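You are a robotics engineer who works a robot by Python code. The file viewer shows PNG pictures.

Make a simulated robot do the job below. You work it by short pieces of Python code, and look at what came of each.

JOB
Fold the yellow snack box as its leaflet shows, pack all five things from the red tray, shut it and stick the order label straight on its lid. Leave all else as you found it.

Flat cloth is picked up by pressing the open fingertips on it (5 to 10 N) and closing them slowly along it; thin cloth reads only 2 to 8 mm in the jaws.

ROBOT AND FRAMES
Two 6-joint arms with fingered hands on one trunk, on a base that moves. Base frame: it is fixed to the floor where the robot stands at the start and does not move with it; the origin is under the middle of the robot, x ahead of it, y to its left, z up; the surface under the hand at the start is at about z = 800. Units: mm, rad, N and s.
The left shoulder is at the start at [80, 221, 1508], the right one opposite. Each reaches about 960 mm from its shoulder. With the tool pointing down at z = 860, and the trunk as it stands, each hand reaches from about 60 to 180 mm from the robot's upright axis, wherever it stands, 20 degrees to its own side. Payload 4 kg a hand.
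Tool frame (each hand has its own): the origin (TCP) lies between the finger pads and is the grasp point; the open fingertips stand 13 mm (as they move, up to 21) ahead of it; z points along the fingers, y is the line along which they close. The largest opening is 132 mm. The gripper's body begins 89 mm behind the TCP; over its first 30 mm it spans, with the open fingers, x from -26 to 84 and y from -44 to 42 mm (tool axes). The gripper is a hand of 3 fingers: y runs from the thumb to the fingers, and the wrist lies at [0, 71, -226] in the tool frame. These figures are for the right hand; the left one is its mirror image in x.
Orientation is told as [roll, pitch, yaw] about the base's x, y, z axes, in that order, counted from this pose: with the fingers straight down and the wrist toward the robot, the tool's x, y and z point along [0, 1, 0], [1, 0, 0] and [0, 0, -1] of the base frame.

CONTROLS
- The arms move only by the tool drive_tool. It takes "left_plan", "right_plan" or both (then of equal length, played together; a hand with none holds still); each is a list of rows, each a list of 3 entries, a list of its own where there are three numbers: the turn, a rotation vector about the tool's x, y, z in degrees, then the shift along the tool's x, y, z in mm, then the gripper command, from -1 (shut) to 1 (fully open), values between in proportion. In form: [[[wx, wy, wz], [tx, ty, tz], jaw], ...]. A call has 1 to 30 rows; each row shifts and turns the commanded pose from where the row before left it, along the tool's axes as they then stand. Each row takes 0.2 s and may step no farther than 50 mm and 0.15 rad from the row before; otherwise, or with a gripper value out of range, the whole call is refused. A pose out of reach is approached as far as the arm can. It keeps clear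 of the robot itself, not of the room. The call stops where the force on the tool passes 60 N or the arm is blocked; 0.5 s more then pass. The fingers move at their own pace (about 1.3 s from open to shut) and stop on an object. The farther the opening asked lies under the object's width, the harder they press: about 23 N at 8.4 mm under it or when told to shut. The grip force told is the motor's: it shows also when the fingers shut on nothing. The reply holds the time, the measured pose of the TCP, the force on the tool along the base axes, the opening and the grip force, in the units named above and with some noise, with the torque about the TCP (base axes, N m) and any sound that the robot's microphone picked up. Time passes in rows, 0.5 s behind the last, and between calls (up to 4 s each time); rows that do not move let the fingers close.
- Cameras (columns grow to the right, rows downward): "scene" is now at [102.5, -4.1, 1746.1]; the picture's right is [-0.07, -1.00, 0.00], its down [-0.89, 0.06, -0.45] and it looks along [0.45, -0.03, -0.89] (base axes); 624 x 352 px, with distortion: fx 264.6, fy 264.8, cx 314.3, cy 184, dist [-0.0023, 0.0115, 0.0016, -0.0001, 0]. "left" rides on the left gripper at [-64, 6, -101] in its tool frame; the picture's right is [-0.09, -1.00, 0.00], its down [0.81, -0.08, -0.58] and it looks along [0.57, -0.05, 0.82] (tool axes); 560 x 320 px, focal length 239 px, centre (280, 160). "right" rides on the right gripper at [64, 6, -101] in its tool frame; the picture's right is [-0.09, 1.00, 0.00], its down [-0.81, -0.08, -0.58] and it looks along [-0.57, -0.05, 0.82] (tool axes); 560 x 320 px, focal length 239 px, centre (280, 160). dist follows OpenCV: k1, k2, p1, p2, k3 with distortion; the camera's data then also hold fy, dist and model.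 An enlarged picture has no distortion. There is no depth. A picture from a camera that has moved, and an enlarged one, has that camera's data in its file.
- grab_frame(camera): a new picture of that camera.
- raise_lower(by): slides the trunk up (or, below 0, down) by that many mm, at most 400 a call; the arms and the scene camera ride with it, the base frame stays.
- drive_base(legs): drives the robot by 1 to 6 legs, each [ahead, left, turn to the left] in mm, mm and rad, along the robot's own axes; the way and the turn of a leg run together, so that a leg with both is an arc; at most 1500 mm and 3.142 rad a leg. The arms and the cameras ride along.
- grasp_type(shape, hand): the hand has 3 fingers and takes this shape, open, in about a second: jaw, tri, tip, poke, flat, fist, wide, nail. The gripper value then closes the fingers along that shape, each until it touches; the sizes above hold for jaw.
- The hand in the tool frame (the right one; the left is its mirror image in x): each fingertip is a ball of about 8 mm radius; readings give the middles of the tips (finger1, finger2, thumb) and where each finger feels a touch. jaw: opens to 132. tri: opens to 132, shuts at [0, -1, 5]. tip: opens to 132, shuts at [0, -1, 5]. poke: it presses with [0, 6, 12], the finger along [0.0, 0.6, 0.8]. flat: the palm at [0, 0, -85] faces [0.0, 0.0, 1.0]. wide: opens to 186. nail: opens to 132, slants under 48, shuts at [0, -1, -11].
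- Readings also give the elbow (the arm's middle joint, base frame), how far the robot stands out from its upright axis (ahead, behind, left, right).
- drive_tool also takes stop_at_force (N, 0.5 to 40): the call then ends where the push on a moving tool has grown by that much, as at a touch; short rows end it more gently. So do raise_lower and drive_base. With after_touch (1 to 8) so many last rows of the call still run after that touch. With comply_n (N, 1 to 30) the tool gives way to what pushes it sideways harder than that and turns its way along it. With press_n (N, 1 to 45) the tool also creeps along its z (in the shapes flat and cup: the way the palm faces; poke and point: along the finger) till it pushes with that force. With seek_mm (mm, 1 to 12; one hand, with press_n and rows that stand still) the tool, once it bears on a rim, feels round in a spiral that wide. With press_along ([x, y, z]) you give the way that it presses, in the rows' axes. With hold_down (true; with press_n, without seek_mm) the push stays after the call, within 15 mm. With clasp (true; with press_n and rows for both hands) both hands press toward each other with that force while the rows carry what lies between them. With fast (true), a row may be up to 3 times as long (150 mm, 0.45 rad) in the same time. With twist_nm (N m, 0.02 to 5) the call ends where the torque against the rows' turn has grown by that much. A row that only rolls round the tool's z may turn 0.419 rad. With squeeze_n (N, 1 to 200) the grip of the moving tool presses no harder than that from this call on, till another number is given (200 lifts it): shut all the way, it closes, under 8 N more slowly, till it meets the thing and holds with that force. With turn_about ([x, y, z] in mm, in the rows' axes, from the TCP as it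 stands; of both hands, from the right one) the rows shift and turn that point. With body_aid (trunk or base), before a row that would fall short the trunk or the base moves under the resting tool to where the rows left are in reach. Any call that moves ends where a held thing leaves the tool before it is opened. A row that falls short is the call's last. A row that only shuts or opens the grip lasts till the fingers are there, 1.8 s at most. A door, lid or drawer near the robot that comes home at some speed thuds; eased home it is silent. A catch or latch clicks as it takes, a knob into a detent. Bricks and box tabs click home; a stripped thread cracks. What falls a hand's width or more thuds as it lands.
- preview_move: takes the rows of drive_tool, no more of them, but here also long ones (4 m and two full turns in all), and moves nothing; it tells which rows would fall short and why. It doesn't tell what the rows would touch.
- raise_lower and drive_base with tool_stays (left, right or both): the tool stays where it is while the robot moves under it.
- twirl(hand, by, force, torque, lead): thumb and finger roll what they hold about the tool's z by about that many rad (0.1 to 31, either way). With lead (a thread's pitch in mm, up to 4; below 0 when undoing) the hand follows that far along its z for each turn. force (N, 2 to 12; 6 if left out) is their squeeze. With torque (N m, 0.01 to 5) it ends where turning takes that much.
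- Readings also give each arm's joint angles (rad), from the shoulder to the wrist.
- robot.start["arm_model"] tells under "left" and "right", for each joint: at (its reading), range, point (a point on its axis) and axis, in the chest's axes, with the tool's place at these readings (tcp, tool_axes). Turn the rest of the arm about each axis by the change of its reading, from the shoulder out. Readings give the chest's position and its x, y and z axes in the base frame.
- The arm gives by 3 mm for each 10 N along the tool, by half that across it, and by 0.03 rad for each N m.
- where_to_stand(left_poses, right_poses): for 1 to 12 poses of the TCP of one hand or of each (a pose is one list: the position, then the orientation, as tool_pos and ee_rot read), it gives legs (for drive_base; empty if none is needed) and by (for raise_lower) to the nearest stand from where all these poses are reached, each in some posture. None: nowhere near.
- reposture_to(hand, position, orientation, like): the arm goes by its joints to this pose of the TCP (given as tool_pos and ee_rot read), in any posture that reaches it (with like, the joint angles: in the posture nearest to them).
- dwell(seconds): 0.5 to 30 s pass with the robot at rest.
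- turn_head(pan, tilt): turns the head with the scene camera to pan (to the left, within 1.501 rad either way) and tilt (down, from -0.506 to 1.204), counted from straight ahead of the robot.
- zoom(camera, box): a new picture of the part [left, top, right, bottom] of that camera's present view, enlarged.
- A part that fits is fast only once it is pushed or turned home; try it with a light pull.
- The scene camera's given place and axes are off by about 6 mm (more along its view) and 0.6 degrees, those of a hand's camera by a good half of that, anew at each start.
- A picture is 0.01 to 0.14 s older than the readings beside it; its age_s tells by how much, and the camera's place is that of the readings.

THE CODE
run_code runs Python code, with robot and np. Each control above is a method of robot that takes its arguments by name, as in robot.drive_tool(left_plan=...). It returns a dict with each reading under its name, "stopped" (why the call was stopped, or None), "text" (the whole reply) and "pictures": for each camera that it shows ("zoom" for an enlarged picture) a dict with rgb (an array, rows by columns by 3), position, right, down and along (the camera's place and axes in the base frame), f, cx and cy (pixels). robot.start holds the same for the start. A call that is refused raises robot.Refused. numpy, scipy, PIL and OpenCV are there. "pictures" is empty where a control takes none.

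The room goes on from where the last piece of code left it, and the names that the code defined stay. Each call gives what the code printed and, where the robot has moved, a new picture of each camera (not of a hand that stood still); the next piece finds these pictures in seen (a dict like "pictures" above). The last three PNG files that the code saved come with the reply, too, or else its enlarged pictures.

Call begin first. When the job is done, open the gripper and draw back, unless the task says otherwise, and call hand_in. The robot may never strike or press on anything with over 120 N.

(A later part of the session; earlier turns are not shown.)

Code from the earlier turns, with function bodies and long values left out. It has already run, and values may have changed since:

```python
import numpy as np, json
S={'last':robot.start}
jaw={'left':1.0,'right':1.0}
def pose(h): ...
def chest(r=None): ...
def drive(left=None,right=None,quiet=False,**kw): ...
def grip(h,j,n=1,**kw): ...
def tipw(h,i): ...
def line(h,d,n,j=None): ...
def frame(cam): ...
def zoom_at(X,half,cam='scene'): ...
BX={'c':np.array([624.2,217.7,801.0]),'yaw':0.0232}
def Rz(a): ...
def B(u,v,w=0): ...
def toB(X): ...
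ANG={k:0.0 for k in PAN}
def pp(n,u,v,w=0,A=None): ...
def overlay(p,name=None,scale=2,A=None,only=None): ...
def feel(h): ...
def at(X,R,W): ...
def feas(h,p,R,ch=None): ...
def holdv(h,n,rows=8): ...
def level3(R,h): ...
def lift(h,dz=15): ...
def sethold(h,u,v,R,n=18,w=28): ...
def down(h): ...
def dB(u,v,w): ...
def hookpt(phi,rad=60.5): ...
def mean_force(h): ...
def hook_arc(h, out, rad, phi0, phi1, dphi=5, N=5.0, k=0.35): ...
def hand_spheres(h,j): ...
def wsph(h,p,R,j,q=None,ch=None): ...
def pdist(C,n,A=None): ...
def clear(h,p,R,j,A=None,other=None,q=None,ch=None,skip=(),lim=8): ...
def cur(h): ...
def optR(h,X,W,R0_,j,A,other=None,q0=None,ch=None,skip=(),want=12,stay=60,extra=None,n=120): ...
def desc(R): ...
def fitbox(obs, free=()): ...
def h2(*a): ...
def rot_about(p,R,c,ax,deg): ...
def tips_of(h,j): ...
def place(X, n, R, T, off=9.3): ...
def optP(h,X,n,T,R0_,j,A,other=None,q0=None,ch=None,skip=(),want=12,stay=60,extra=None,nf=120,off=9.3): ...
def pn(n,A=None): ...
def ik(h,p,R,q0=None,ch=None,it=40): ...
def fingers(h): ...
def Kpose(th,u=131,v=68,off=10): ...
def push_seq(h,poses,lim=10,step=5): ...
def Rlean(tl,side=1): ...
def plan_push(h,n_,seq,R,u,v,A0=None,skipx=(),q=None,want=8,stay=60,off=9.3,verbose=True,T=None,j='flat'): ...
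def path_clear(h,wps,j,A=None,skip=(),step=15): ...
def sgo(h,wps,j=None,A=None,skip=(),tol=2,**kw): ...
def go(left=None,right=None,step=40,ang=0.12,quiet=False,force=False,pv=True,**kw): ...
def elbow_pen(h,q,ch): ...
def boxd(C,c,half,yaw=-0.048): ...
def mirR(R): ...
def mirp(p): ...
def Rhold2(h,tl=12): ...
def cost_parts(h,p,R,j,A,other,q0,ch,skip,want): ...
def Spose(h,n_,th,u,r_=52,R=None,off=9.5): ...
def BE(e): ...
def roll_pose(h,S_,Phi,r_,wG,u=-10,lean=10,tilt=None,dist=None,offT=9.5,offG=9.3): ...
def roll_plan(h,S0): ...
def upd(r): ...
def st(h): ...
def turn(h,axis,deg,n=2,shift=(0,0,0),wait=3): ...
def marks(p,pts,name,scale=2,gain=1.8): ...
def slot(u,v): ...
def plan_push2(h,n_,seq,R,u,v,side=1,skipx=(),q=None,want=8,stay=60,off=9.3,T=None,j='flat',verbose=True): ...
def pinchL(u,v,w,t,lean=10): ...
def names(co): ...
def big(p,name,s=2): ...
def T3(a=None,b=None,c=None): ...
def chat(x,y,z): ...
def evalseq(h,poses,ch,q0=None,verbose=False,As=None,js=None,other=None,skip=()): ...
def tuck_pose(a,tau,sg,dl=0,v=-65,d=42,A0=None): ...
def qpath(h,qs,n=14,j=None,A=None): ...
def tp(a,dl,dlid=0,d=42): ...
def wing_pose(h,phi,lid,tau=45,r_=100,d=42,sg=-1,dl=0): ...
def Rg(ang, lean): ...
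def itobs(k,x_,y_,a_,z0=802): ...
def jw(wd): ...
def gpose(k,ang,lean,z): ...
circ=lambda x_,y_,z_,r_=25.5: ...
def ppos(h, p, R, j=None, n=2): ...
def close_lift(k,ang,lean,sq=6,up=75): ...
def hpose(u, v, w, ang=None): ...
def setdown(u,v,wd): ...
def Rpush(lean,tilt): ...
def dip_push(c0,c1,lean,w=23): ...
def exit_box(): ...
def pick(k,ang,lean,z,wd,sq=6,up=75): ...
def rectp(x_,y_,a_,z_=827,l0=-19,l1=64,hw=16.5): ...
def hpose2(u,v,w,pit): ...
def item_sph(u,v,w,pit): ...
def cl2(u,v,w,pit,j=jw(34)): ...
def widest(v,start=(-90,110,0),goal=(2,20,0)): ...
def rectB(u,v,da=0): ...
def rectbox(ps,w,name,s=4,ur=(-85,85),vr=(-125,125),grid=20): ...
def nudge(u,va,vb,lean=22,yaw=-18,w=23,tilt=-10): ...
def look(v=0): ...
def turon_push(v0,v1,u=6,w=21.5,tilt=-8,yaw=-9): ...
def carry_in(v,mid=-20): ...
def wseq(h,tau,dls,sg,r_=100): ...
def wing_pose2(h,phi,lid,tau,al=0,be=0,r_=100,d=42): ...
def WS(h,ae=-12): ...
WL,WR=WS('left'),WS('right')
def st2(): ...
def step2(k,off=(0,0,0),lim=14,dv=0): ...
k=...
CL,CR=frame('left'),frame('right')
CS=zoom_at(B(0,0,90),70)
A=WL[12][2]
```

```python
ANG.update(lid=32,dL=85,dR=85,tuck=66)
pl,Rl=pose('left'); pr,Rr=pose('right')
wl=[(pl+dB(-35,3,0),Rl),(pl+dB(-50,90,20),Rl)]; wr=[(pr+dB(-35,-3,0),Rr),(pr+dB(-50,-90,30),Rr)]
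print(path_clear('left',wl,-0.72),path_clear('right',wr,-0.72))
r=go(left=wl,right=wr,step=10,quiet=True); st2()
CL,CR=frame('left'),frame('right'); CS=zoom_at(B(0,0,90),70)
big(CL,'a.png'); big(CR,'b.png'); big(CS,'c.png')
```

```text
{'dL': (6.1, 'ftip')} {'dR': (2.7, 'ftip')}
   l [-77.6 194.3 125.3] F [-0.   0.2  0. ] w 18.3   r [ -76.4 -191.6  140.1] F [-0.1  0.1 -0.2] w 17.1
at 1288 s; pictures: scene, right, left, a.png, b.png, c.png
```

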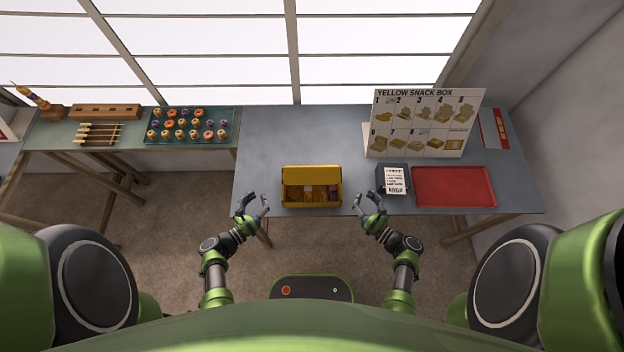

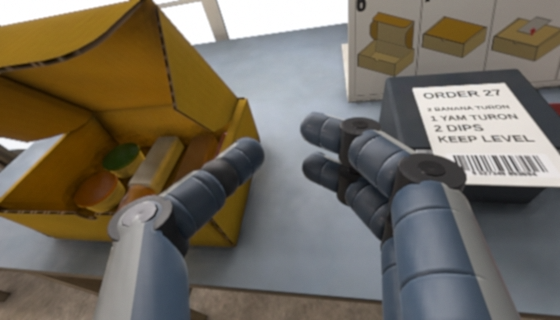

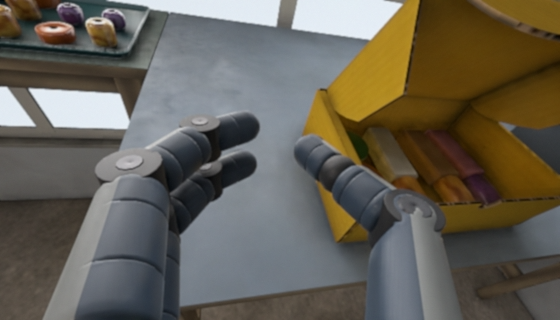

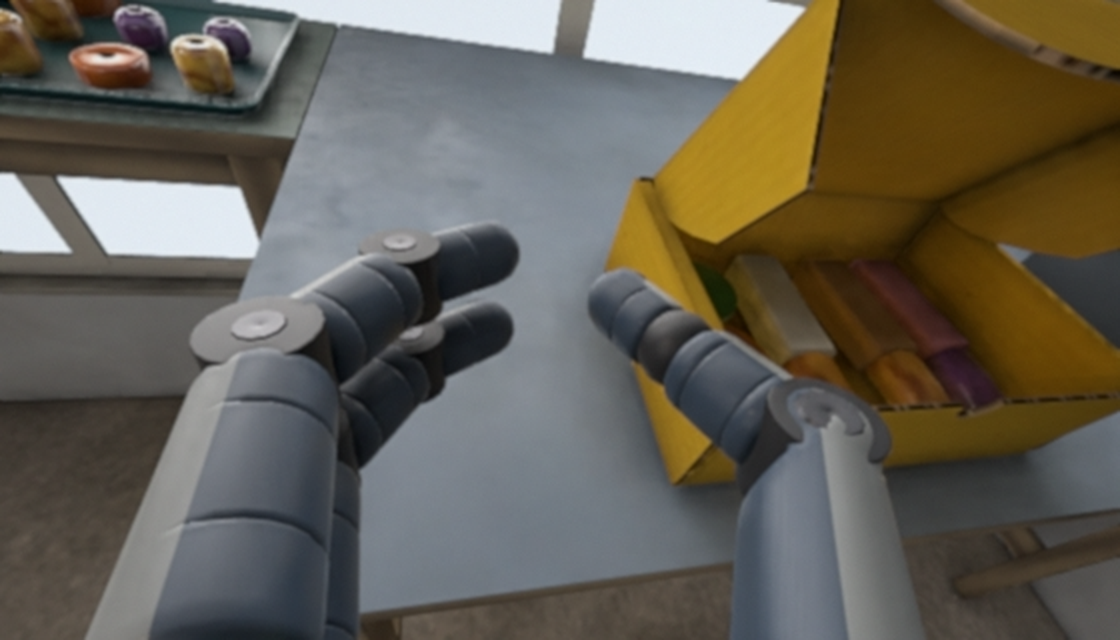

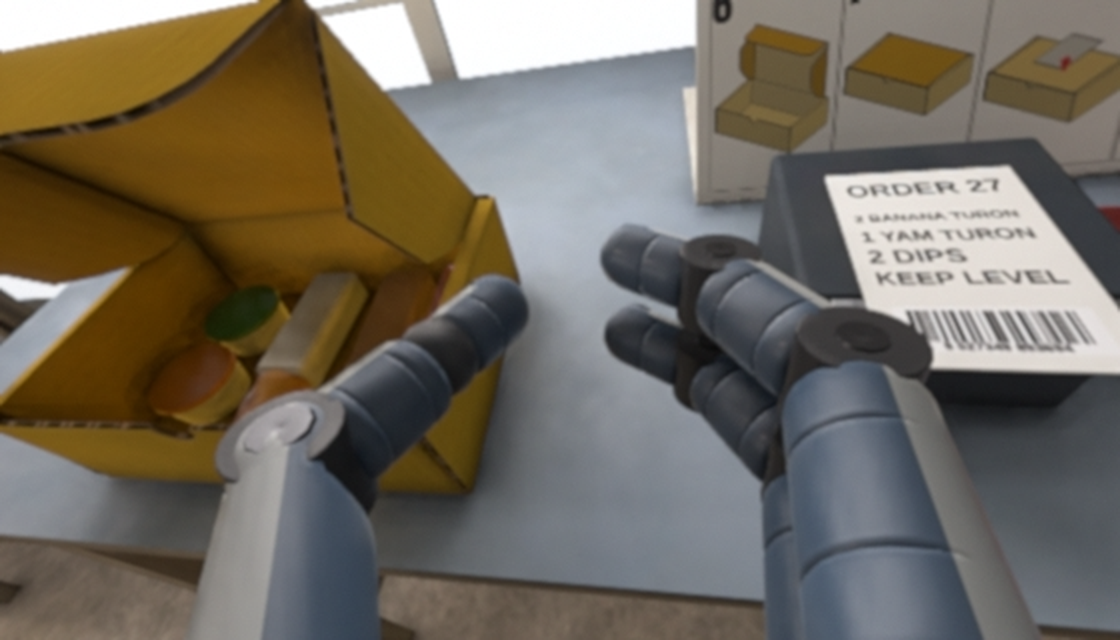

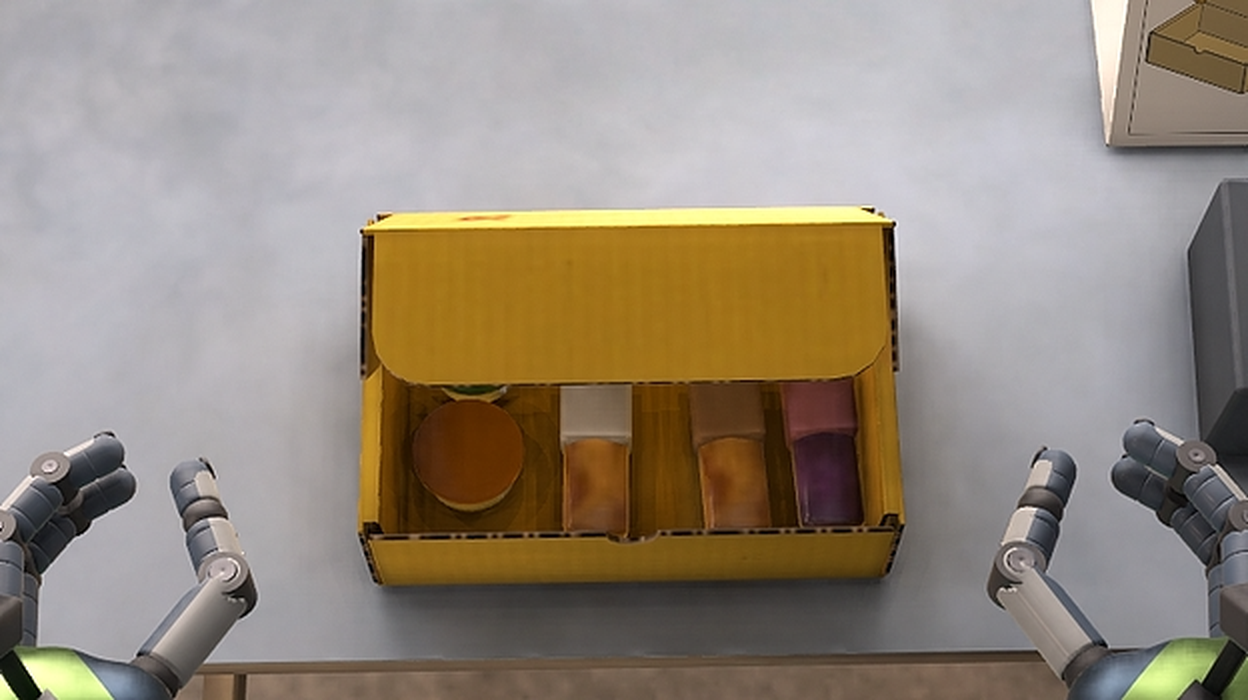

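```python
obs=[(CS,'F',(-145,113),h2(367,537)),(CS,'F',(-145,-113),h2(897,529)),(CS,'base',(-74.5,113),h2(379,584)),(CS,'base',(-74.5,-113),h2(886,577)),
(CS,'K',(145,113),h2(377,214)),(CS,'K',(145,-113),h2(872,207)),(CS,'lid',(291,105),h2(364,232)),(CS,'lid',(291,-105),h2(892,224)),
(CS,'tuck',(356,80),h2(422,383)),(CS,'tuck',(356,-80),h2(838,378)),
(CL,'dL',(263,167),h2(810,190)),(CL,'dL',(209,167),h2(717,243)),(CR,'dR',(263,-167),h2(351,218)),(CR,'dR',(209,-167),h2(428,265))]
fitbox(obs,('lid','K','F','dL','dR','tuck')); overlay(CS,'a.png',only=['F','lid','tuck','dL','dR','K']); overlay(CR,'b.png',only=['F','lid','tuck','dL','dR','K'])
KK=float(ANG['K'])
def Aof(th,a=None,wing=88):
    A=dict(ANG); A['lid']=th+90-KK; A['dL']=A['dR']=wing
    if a is not None: A['tuck']=a
    return A
RL=Rz(np.radians(8))@Rhold2('left',6); JL=-0.45
hs,hn=hand_spheres('left',JL); TL_=hs[np.isin(hn,['ttip','ftip'])][:,:3]
def lid_pose(th,r_,v=45,off=9.8):
    A=Aof(th); return place(pp('lid',145+r_,v,0,A),-pn('lid',A),RL,TL_,off),RL
RR=Rg(np.degrees(BX['yaw']),42); F1=np.array([12,8,5.])
def tuck_push(th,a,d,v=-15,off=9.8):
    A=Aof(th,a); return at(pp('tuck',291+d,v,-off,A),RR,F1),RR
th0=ANG['lid']+KK-90; print('theta',th0)
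PL=[lid_pose(th0,118,off=30),lid_pose(th0,118),lid_pose(42,114),lid_pose(55,110),lid_pose(70,110),lid_pose(91,110)]
print(evalseq('left',PL,chest(),As=[Aof(t) for t in (th0,th0,42,55,70,91)],js=JL,skip=[('lid',['ftip','ttip'])]))
PR=[tuck_push(55,66,52,off=30),tuck_push(55,66,52),tuck_push(55,85,52),tuck_push(55,102,52),tuck_push(66,100,42)]
print(evalseq('right',PR,chest(),As=[Aof(55,66),Aof(55,66),Aof(55,85),Aof(55,102),Aof(66,100)],js=-1,skip=[('tuck',['ftip'])],other=wsph('left',*PL[3],JL)))
print([np.round(toB(p[0])).tolist() for p in PL],[np.round(toB(p[0])).tolist() for p in PR])
```

```text
box [577.5 167.6] -0.0475 {'lid': np.float64(35.2), 'K': np.float64(85.5), 'F': np.float64(88.1), 'dL': np.float64(87.8), 'dR': np.float64(85.8), 'tuck': np.float64(60.1)} err [0.9 1.6 2.5 4.3 0.7 0.2 0.3 1.  0.9 0.6 0.6 0.8 0.5 1.5]
theta 30.694119675168707
(0.69, 0.7, -1.04, 0.0, 0, array([-0.26,  0.27,  0.  ,  1.39,  0.62, -1.3 ,  1.89]), array([-0.32,  0.08,  0.  ,  1.29,  0.67, -1.04,  1.76]), {'lid': (2.6, 'f2'), 'tuck': (6.0, 'f1')})
(0.04, 0.77, -0.39, 0.0, 0, array([-0.64, -0.38,  0.  ,  1.76,  0.51, -0.48,  1.58]), array([-0.57, -0.27,  0.  ,  1.48,  0.8 , -0.39,  1.23]), {'tuck': (-0.8, 'ttip'), 'F': (5.5, 'ftip')})
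[[58.0, 36.0, 198.0], [40.0, 36.0, 188.0], [20.0, 36.0, 174.0], [2.0, 36.0, 154.0], [-17.0, 36.0, 128.0], [-29.0, 36.0, 84.0]] [[-112.0, -7.0, 149.0], [-101.0, -7.0, 131.0], [-93.0, -7.0, 116.0], [-81.0, -7.0, 106.0], [-85.0, -7.0, 87.0]]
at 1288 s; pictures: a.png, b.png
```

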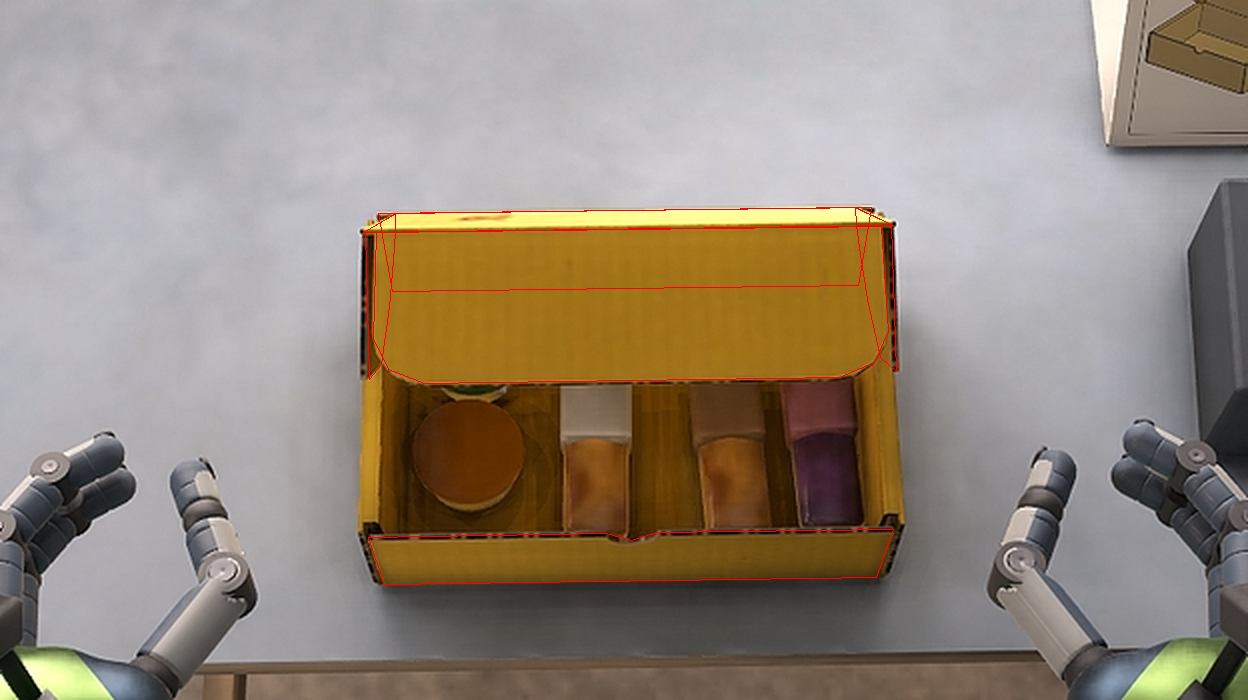

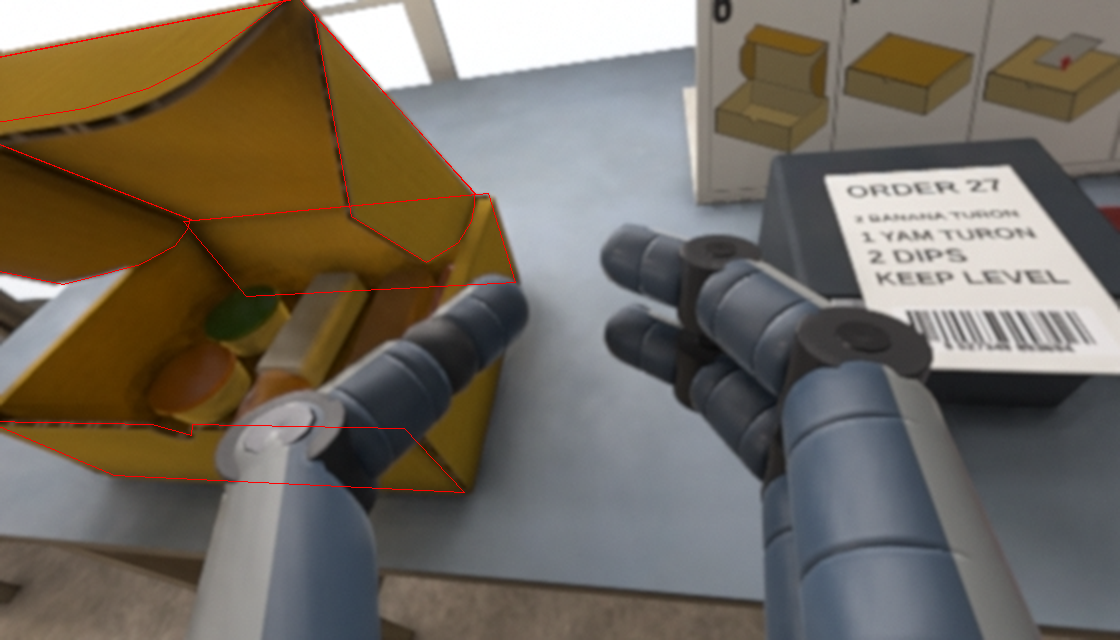

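```python
ANG['tuck']=63
RR=Rg(np.degrees(BX['yaw'])+22,40)
PR=[tuck_push(55,63,52,off=30),tuck_push(55,63,52),tuck_push(55,85,52),tuck_push(55,102,52),tuck_push(66,100,40)]
print(evalseq('right',PR,chest(),As=[Aof(55,63),Aof(55,63),Aof(55,85),Aof(55,102),Aof(66,100)],js=-1,skip=[('tuck',['ftip'])],other=wsph('left',*PL[3],JL)))
print(S['last']['left_joint angles'],S['last']['right_joint angles'])
pa=lid_pose(th0,122,off=30); pb=(pa[0]+dB(-5,0,45),pa[1]); pc_=(pa[0]+dB(-40,170,45),pa[1])
qb=ik('left',*pb,[-0.26,0.27,0,1.39,0.62,-1.3,1.89])[0]; qc=ik('left',*pc_,qb)[0]
W,wo=qpath('left',[qc],j=JL); print(np.round(qc,2),wo,np.round([toB(w[0]) for w in W]).tolist())
pd=(PR[0][0]+dB(-45,-60,10),RR); qd=ik('right',*pd,[-0.4,-0.3,0,1.7,0.9,-0.7,1.2])[0]
W2,wo2=qpath('right',[qd],j=-1); print(np.round(qd,2),wo2,np.round([toB(w[0]) for w in W2]).tolist())
```

```text
(0.58, 0.79, -0.93, 0.0, 0, array([-0.34, -0.36,  0.  ,  1.77,  0.92, -1.  ,  0.89]), array([-0.31, -0.24,  0.  ,  1.48,  1.02, -0.93,  0.7 ]), {'tuck': (2.0, 'f2'), 'F': (5.4, 'ftip')})
[0.471, -0.29, 0.0, 1.196, 1.613, -1.333, -0.435] [0.499, -0.323, 0.0, 1.285, 1.578, -1.344, -0.377]
[ 0.11  0.12  0.    1.73  0.7  -1.67  1.72] {'dL': (31.2, 't2'), 'tuck': (31.7, 't0'), 'lid': (39.4, 't1')} [[-55.0, 189.0, 129.0], [-41.0, 181.0, 132.0], [-29.0, 176.0, 136.0], [-19.0, 173.0, 141.0], [-11.0, 174.0, 147.0], [-4.0, 177.0, 155.0], [2.0, 182.0, 167.0], [7.0, 189.0, 181.0], [12.0, 196.0, 199.0], [16.0, 202.0, 221.0], [19.0, 207.0, 245.0]]
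[-0.1  -0.51  0.    1.9   0.97 -1.17  0.71] {} [[-87.0, -154.0, 135.0], [-99.0, -127.0, 133.0], [-113.0, -106.0, 134.0], [-127.0, -90.0, 139.0], [-141.0, -79.0, 147.0], [-154.0, -71.0, 161.0]]
at 1288 s; pictures: none, as the robot has not moved
```

```python
grip('left',JL,2); grip('right',-1,2)
go(left=W,pv=False,quiet=True); go(right=W2,pv=False,quiet=True)
sgo('left',[pb,pa],j=JL,quiet=True,tol=1); ppos('left',*pa)
ok=push_seq('left',[lid_pose(th0,122),lid_pose(37,119),lid_pose(43,116),lid_pose(49,113),lid_pose(55,110)],lim=9,step=4)
print(feel('left'))
CR=frame('right'); CS=zoom_at(B(0,0,90),70); A=Aof(55,63); overlay(CS,'a.png',A=A,only=['F','lid','tuck','K']); overlay(CR,'b.png',A=A,only=['F','lid','tuck','dR'])
```

```text
0 [ 37.  38. 193.] [-0.3  0.   0.1] | 1 [ 28.  35. 183.] [1.  0.1 1.5] | 2 [ 17.  38. 172.] [ 1.2 -1.   1.1] | 3 [  8.  36. 166.] [0.7 0.2 2.3] | 4 [  2.  35. 154.] [ 0.8 -0.1  2. ] | 
['left_touch: [-, [16.2, 25.5, 14.8], -]']
at 1311 s; pictures: scene, right, left, a.png, b.png
```

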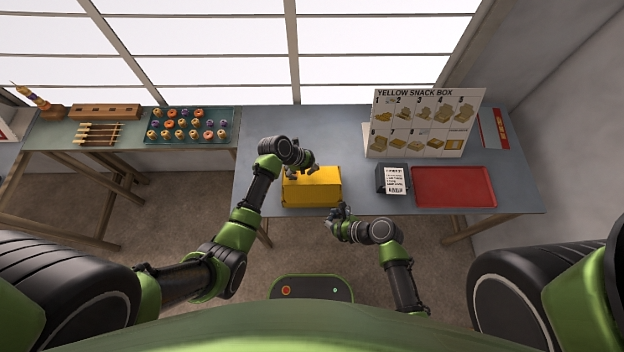

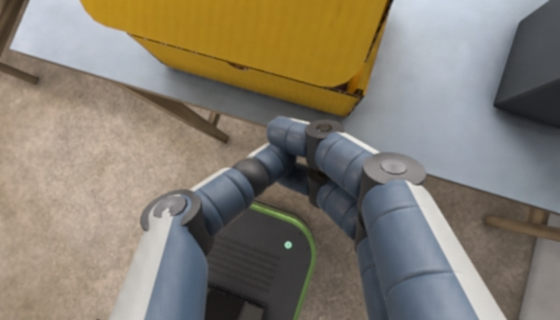

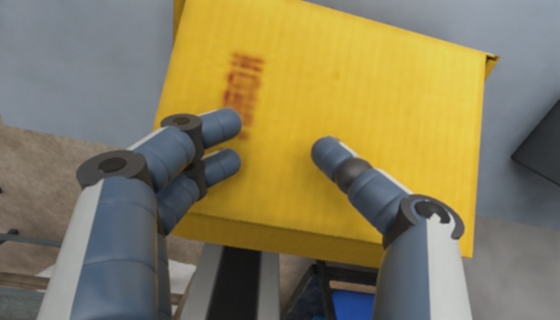

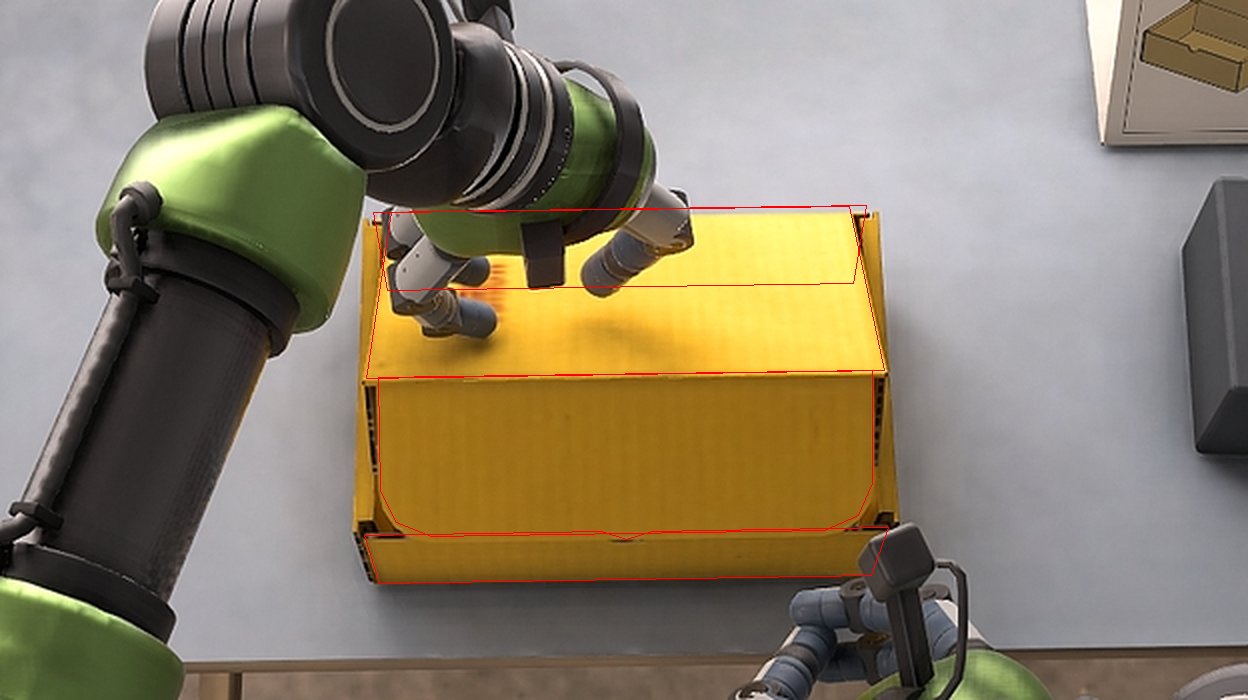

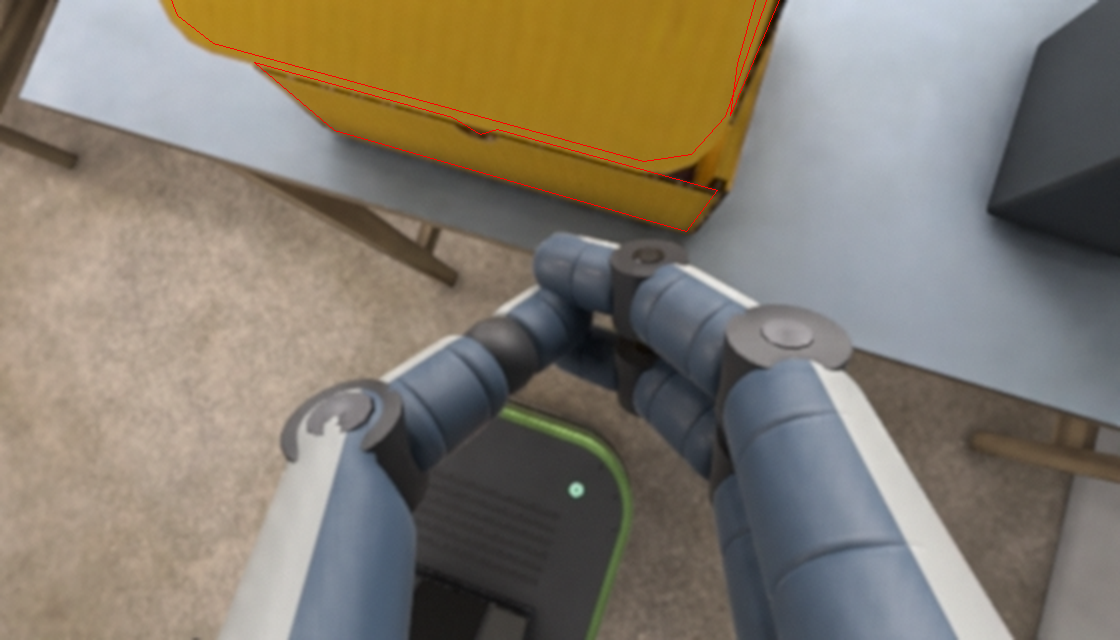

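```python
KK=89.0; ANG['K']=KK; ANG.update(Aof(54,63))
VT=5
sgo('right',[tuck_push(54,63,52,VT,off=32)],j=-1,quiet=True); ppos('right',*tuck_push(54,63,52,VT,off=32))
ok=push_seq('right',[tuck_push(54,a,52,VT) for a in (64,75,86,95,102)],lim=9,step=4)
print(feel('left'),feel('right'),np.round(mean_force('left'),1))
CR=frame('right'); CS=zoom_at(B(0,0,90),70); A=Aof(54,102); overlay(CS,'a.png',A=A,only=['F','lid','tuck','K']); overlay(CR,'b.png',A=A,only=['F','lid','tuck','dR'])
```

```text
0 [-108.    8.  138.] [ 0.2  0.3 -0.4] | 1 [-104.    7.  126.] [-0.4 -0.   1. ] | 2 [-97.   7. 121.] [-1.6 -0.   0.6] | 3 [-92.   9. 111.] [-1.6  0.2  1.5] | 4 [-87.   8. 110.] [-2.4  1.2  1.2] | 
['left_touch: [-, [16.1, 25.9, 14.6], -]'] [] [ 0.2 -0.1  0.4]
at 1321 s; pictures: scene, right, a.png, b.png
```

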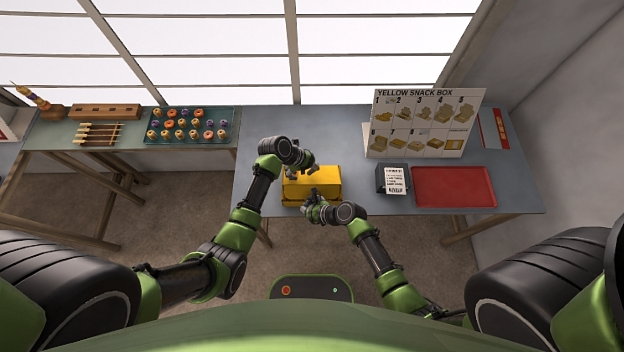

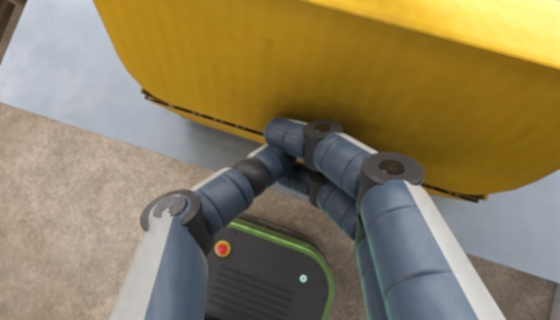

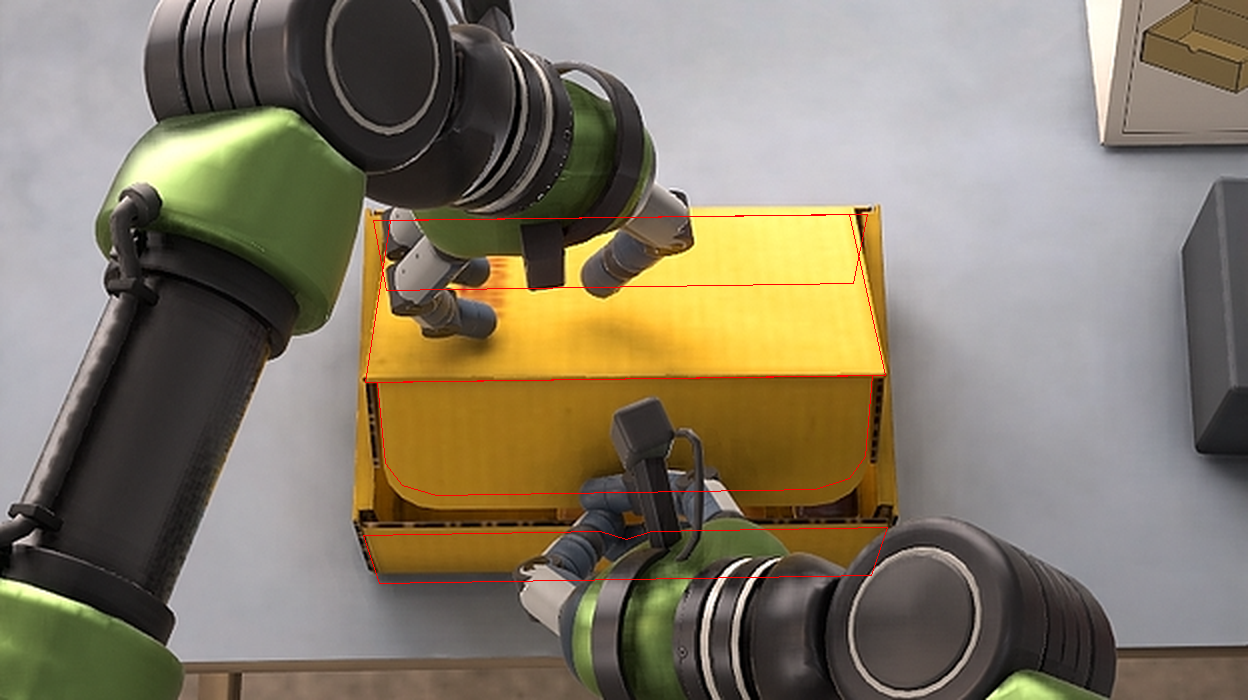

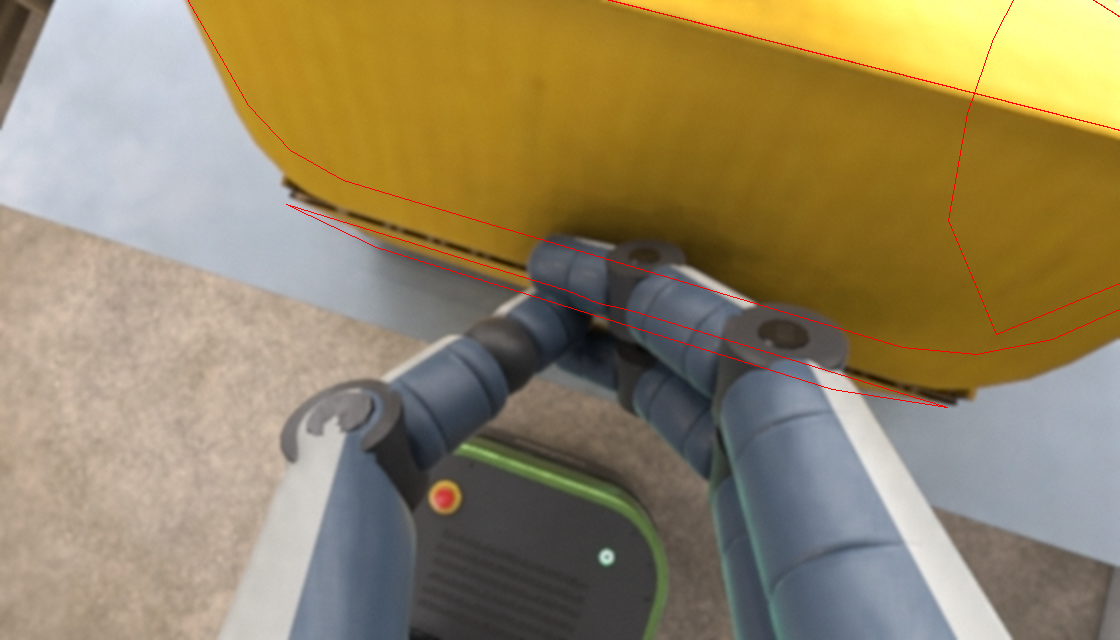

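```python
ANG['tuck']=94
obs=[(CS,'F',(-145,113),h2(360,524)),(CS,'F',(-145,-113),h2(891,526)),(CS,'base',(-74.5,113),h2(373,574)),
(CS,'K',(145,-113),h2(869,208)),(CS,'lid',(291,105),h2(367,380)),(CS,'lid',(291,-105),h2(884,376)),
(CS,'tuck',(356,80),h2(433,507)),(CS,'tuck',(356,-80),h2(815,506)),(CR,'F',(-145,113),h2(289,184)),(CR,'F',(-145,-113),h2(968,398)),(CR,'tuck',(356,-80),h2(925,385))]
fitbox(obs,('lid','K','tuck')); overlay(CS,'a.png',only=['F','lid','tuck','K']); overlay(CR,'b.png',only=['F','lid','tuck'])
KK=float(ANG['K']); print('theta',ANG['lid']+KK-90,'tip',np.round(toB(pp('tuck',356,0)),1),'crease',np.round(toB(pp('lid',291,0)),1),'F top',np.round(toB(pp('F',-145,0)),1))
print([np.round(toB(tipw('right',i)),1).tolist() for i in range(3)],[np.round(toB(tipw('left',i)),1).tolist() for i in range(3)])
print(clear('right',*pose('right'),-1,lim=12))
```

```text
box [581.9 166.3] -0.054 {'lid': np.float64(52.7), 'K': np.float64(91.1), 'tuck': np.float64(90.2)} err [2.4 3.1 3.6 1.8 2.  2.5 1.6 1.7 3.5 6.5 3.3]
theta 53.728881974106116 tip [-82.8   0.  104.3] crease [-44.5   0.  156.9] F top [-76.8  -0.   70.5]
[[-80.4, 12.6, 115.1], [-97.4, 4.0, 100.2], [-91.0, 10.3, 108.9]] [[5.7, 63.6, 148.3], [-18.2, 60.3, 147.5], [1.3, 9.6, 149.1]]
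(-8.6, {'tuck': (-8.6, 'ftip')})
at 1321 s; pictures: a.png, b.png
```

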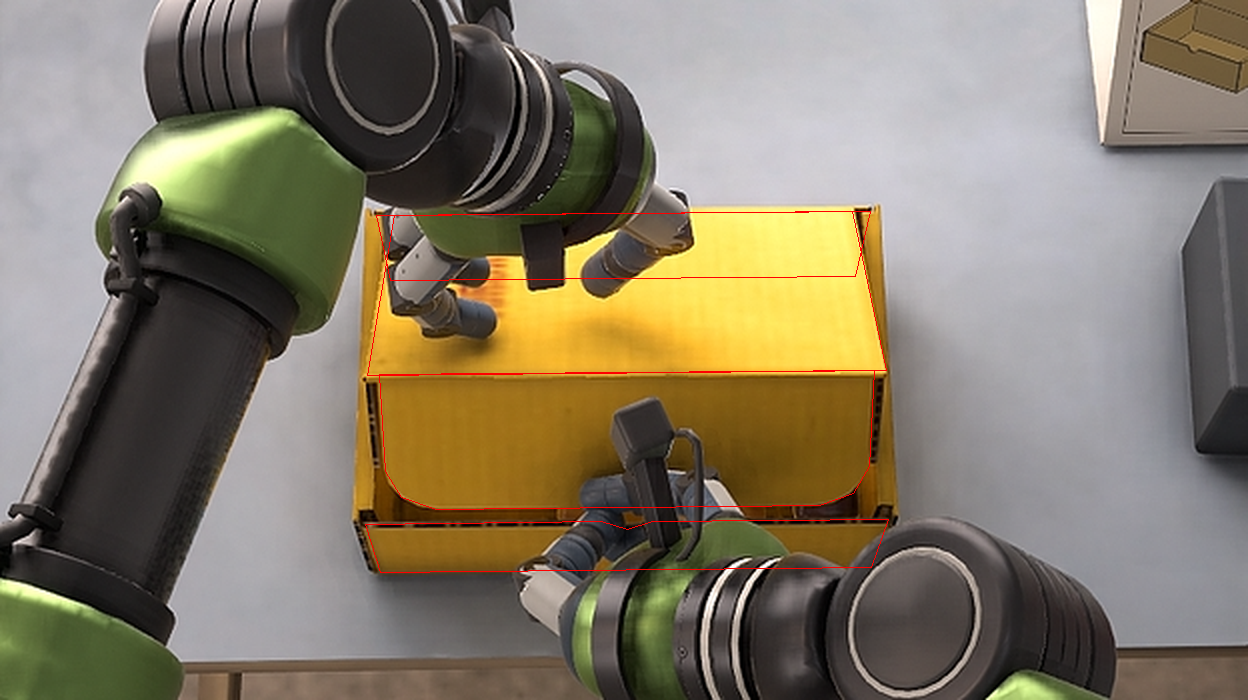

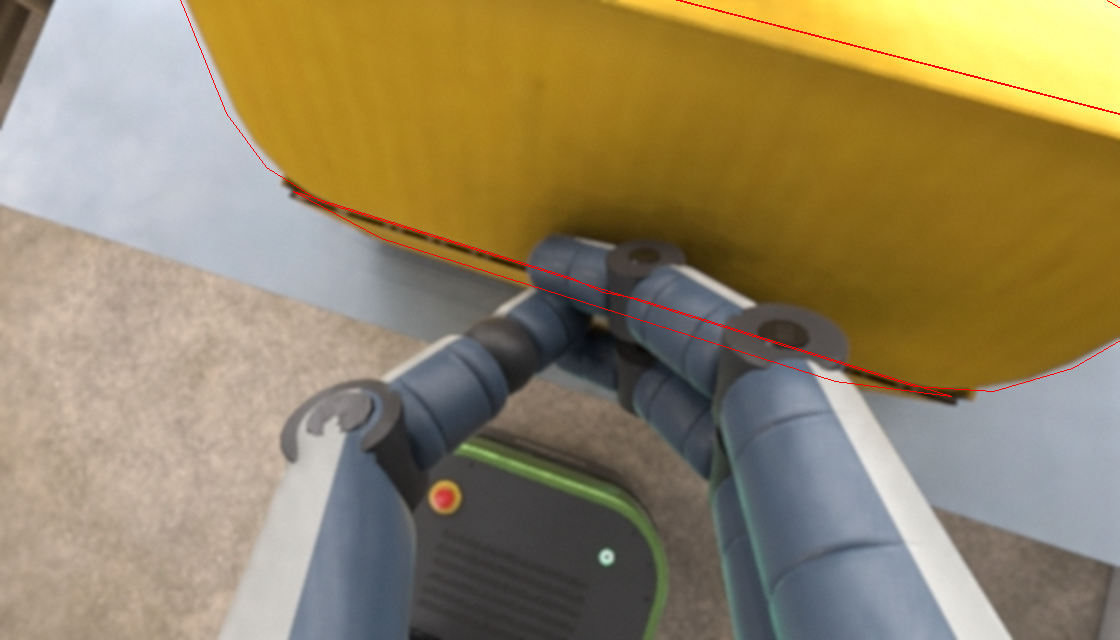

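```python
def both(dl,dr,n=3):
    r=drive(left=line('left',dB(dl[0],0,dl[1]),n),right=line('right',dB(dr[0],0,dr[1]),n),quiet=True); st2(); return r
both((-3.5,-4.5),(4.5,-4)); both((-3.0,-4.5),(4.5,-5))
CR=frame('right'); CS=zoom_at(B(-20,0,90),60); CL=frame('left')
big(CS,'a.png'); big(CR,'b.png'); print([np.round(toB(tipw('right',i)),1).tolist() for i in range(3)],feel('left'),feel('right'))
```

```text
l [ -5.9  35.8 149.7] F [1.5 0.8 1.1] w 35.5   r [-88.    7.6 105.2] F [-3.5  0.1  0. ] w 0.1
   l [ -8.4  36.  145.1] F [ 1.8 -0.6  2.2] w 35.4   r [-83.    6.6  99.5] F [-3.3 -0.3 -0. ] w 0.1
[[-72.3, 11.2, 104.7], [-89.2, 2.5, 89.9], [-82.8, 8.8, 98.5]] ['left_touch: [-, [15.8, 25.9, 14.4], -]'] []
at 1324 s; pictures: scene, right, left, a.png, b.png
```

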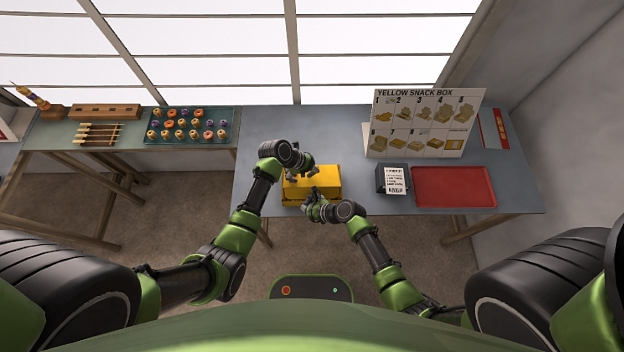

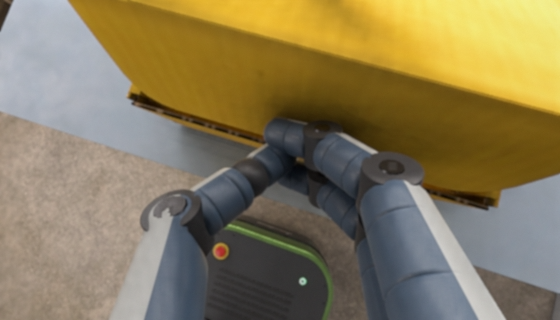

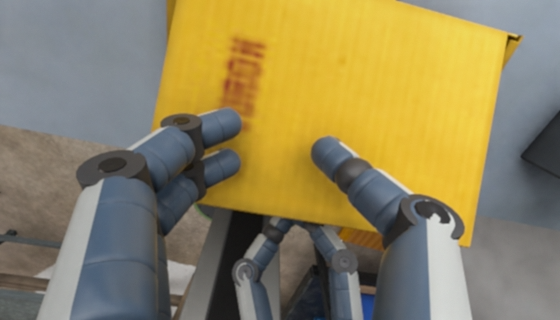

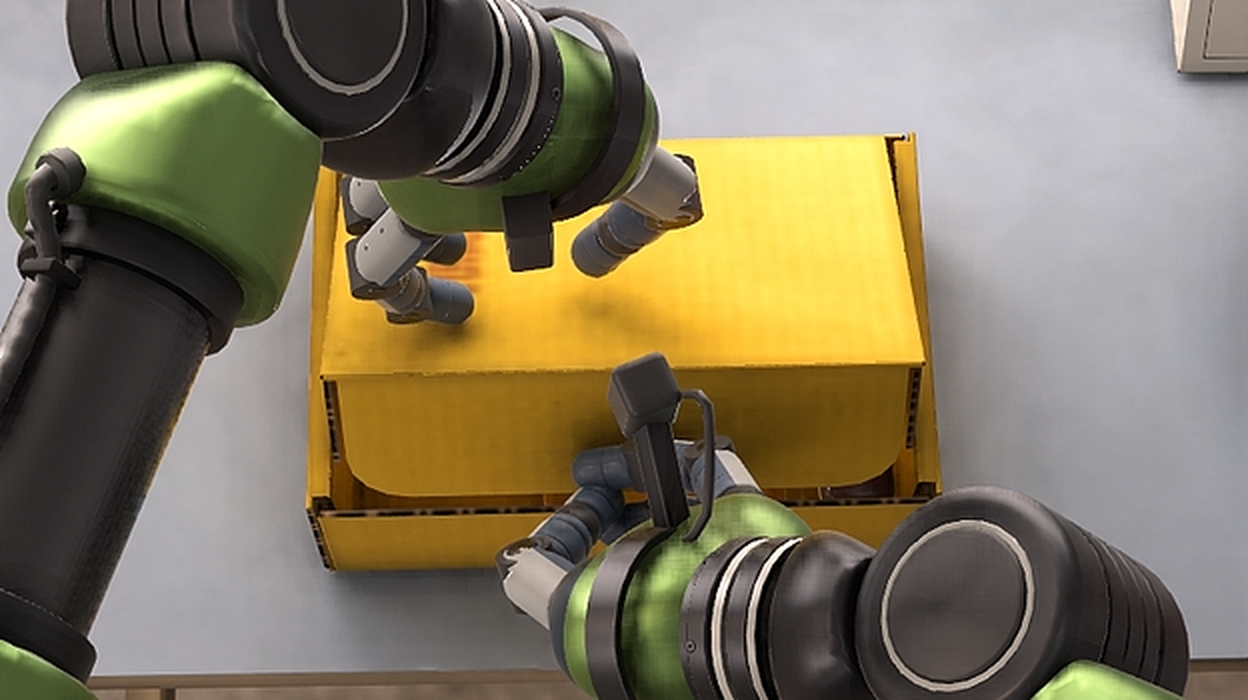

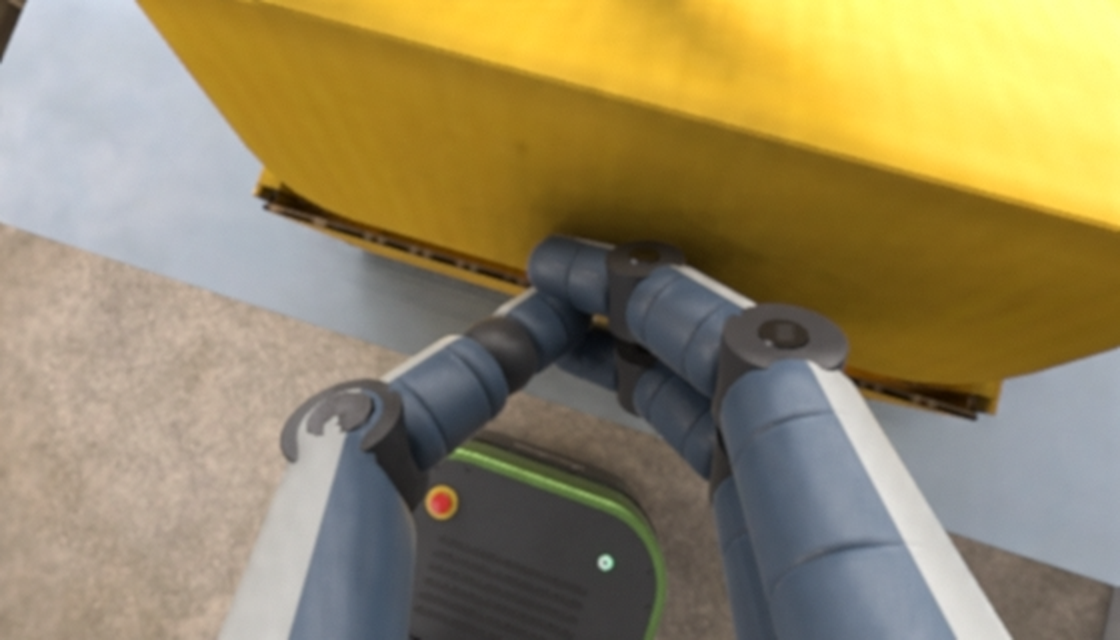

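```python
both((-2.0,-4),(3.5,-4)); both((-1.5,-3.5),(2.0,-4))
CR=frame('right'); CS=zoom_at(B(-20,0,90),60)
big(CS,'a.png'); big(CR,'b.png'); print([np.round(toB(tipw('right',i)),1).tolist() for i in range(3)],feel('left'),feel('right'))
```

```text
l [-10.1  36.6 140.9] F [ 2.4 -0.1  2.2] w 34.9   r [-80.1   7.8  95. ] F [-3.9 -0.8 -0.6] w 0.1
   l [-12.2  38.6 137.1] F [2.1 0.1 2.5] w 34.9   r [-78.9   9.   92.3] F [-3.8 -0.5 -0.8] w 0.1
[[-68.1, 13.5, 97.5], [-85.2, 5.0, 82.7], [-78.7, 11.3, 91.3]] ['left_touch: [-, [15.2, 26.5, 14.2], -]'] []
at 1327 s; pictures: scene, right, left, a.png, b.png
```

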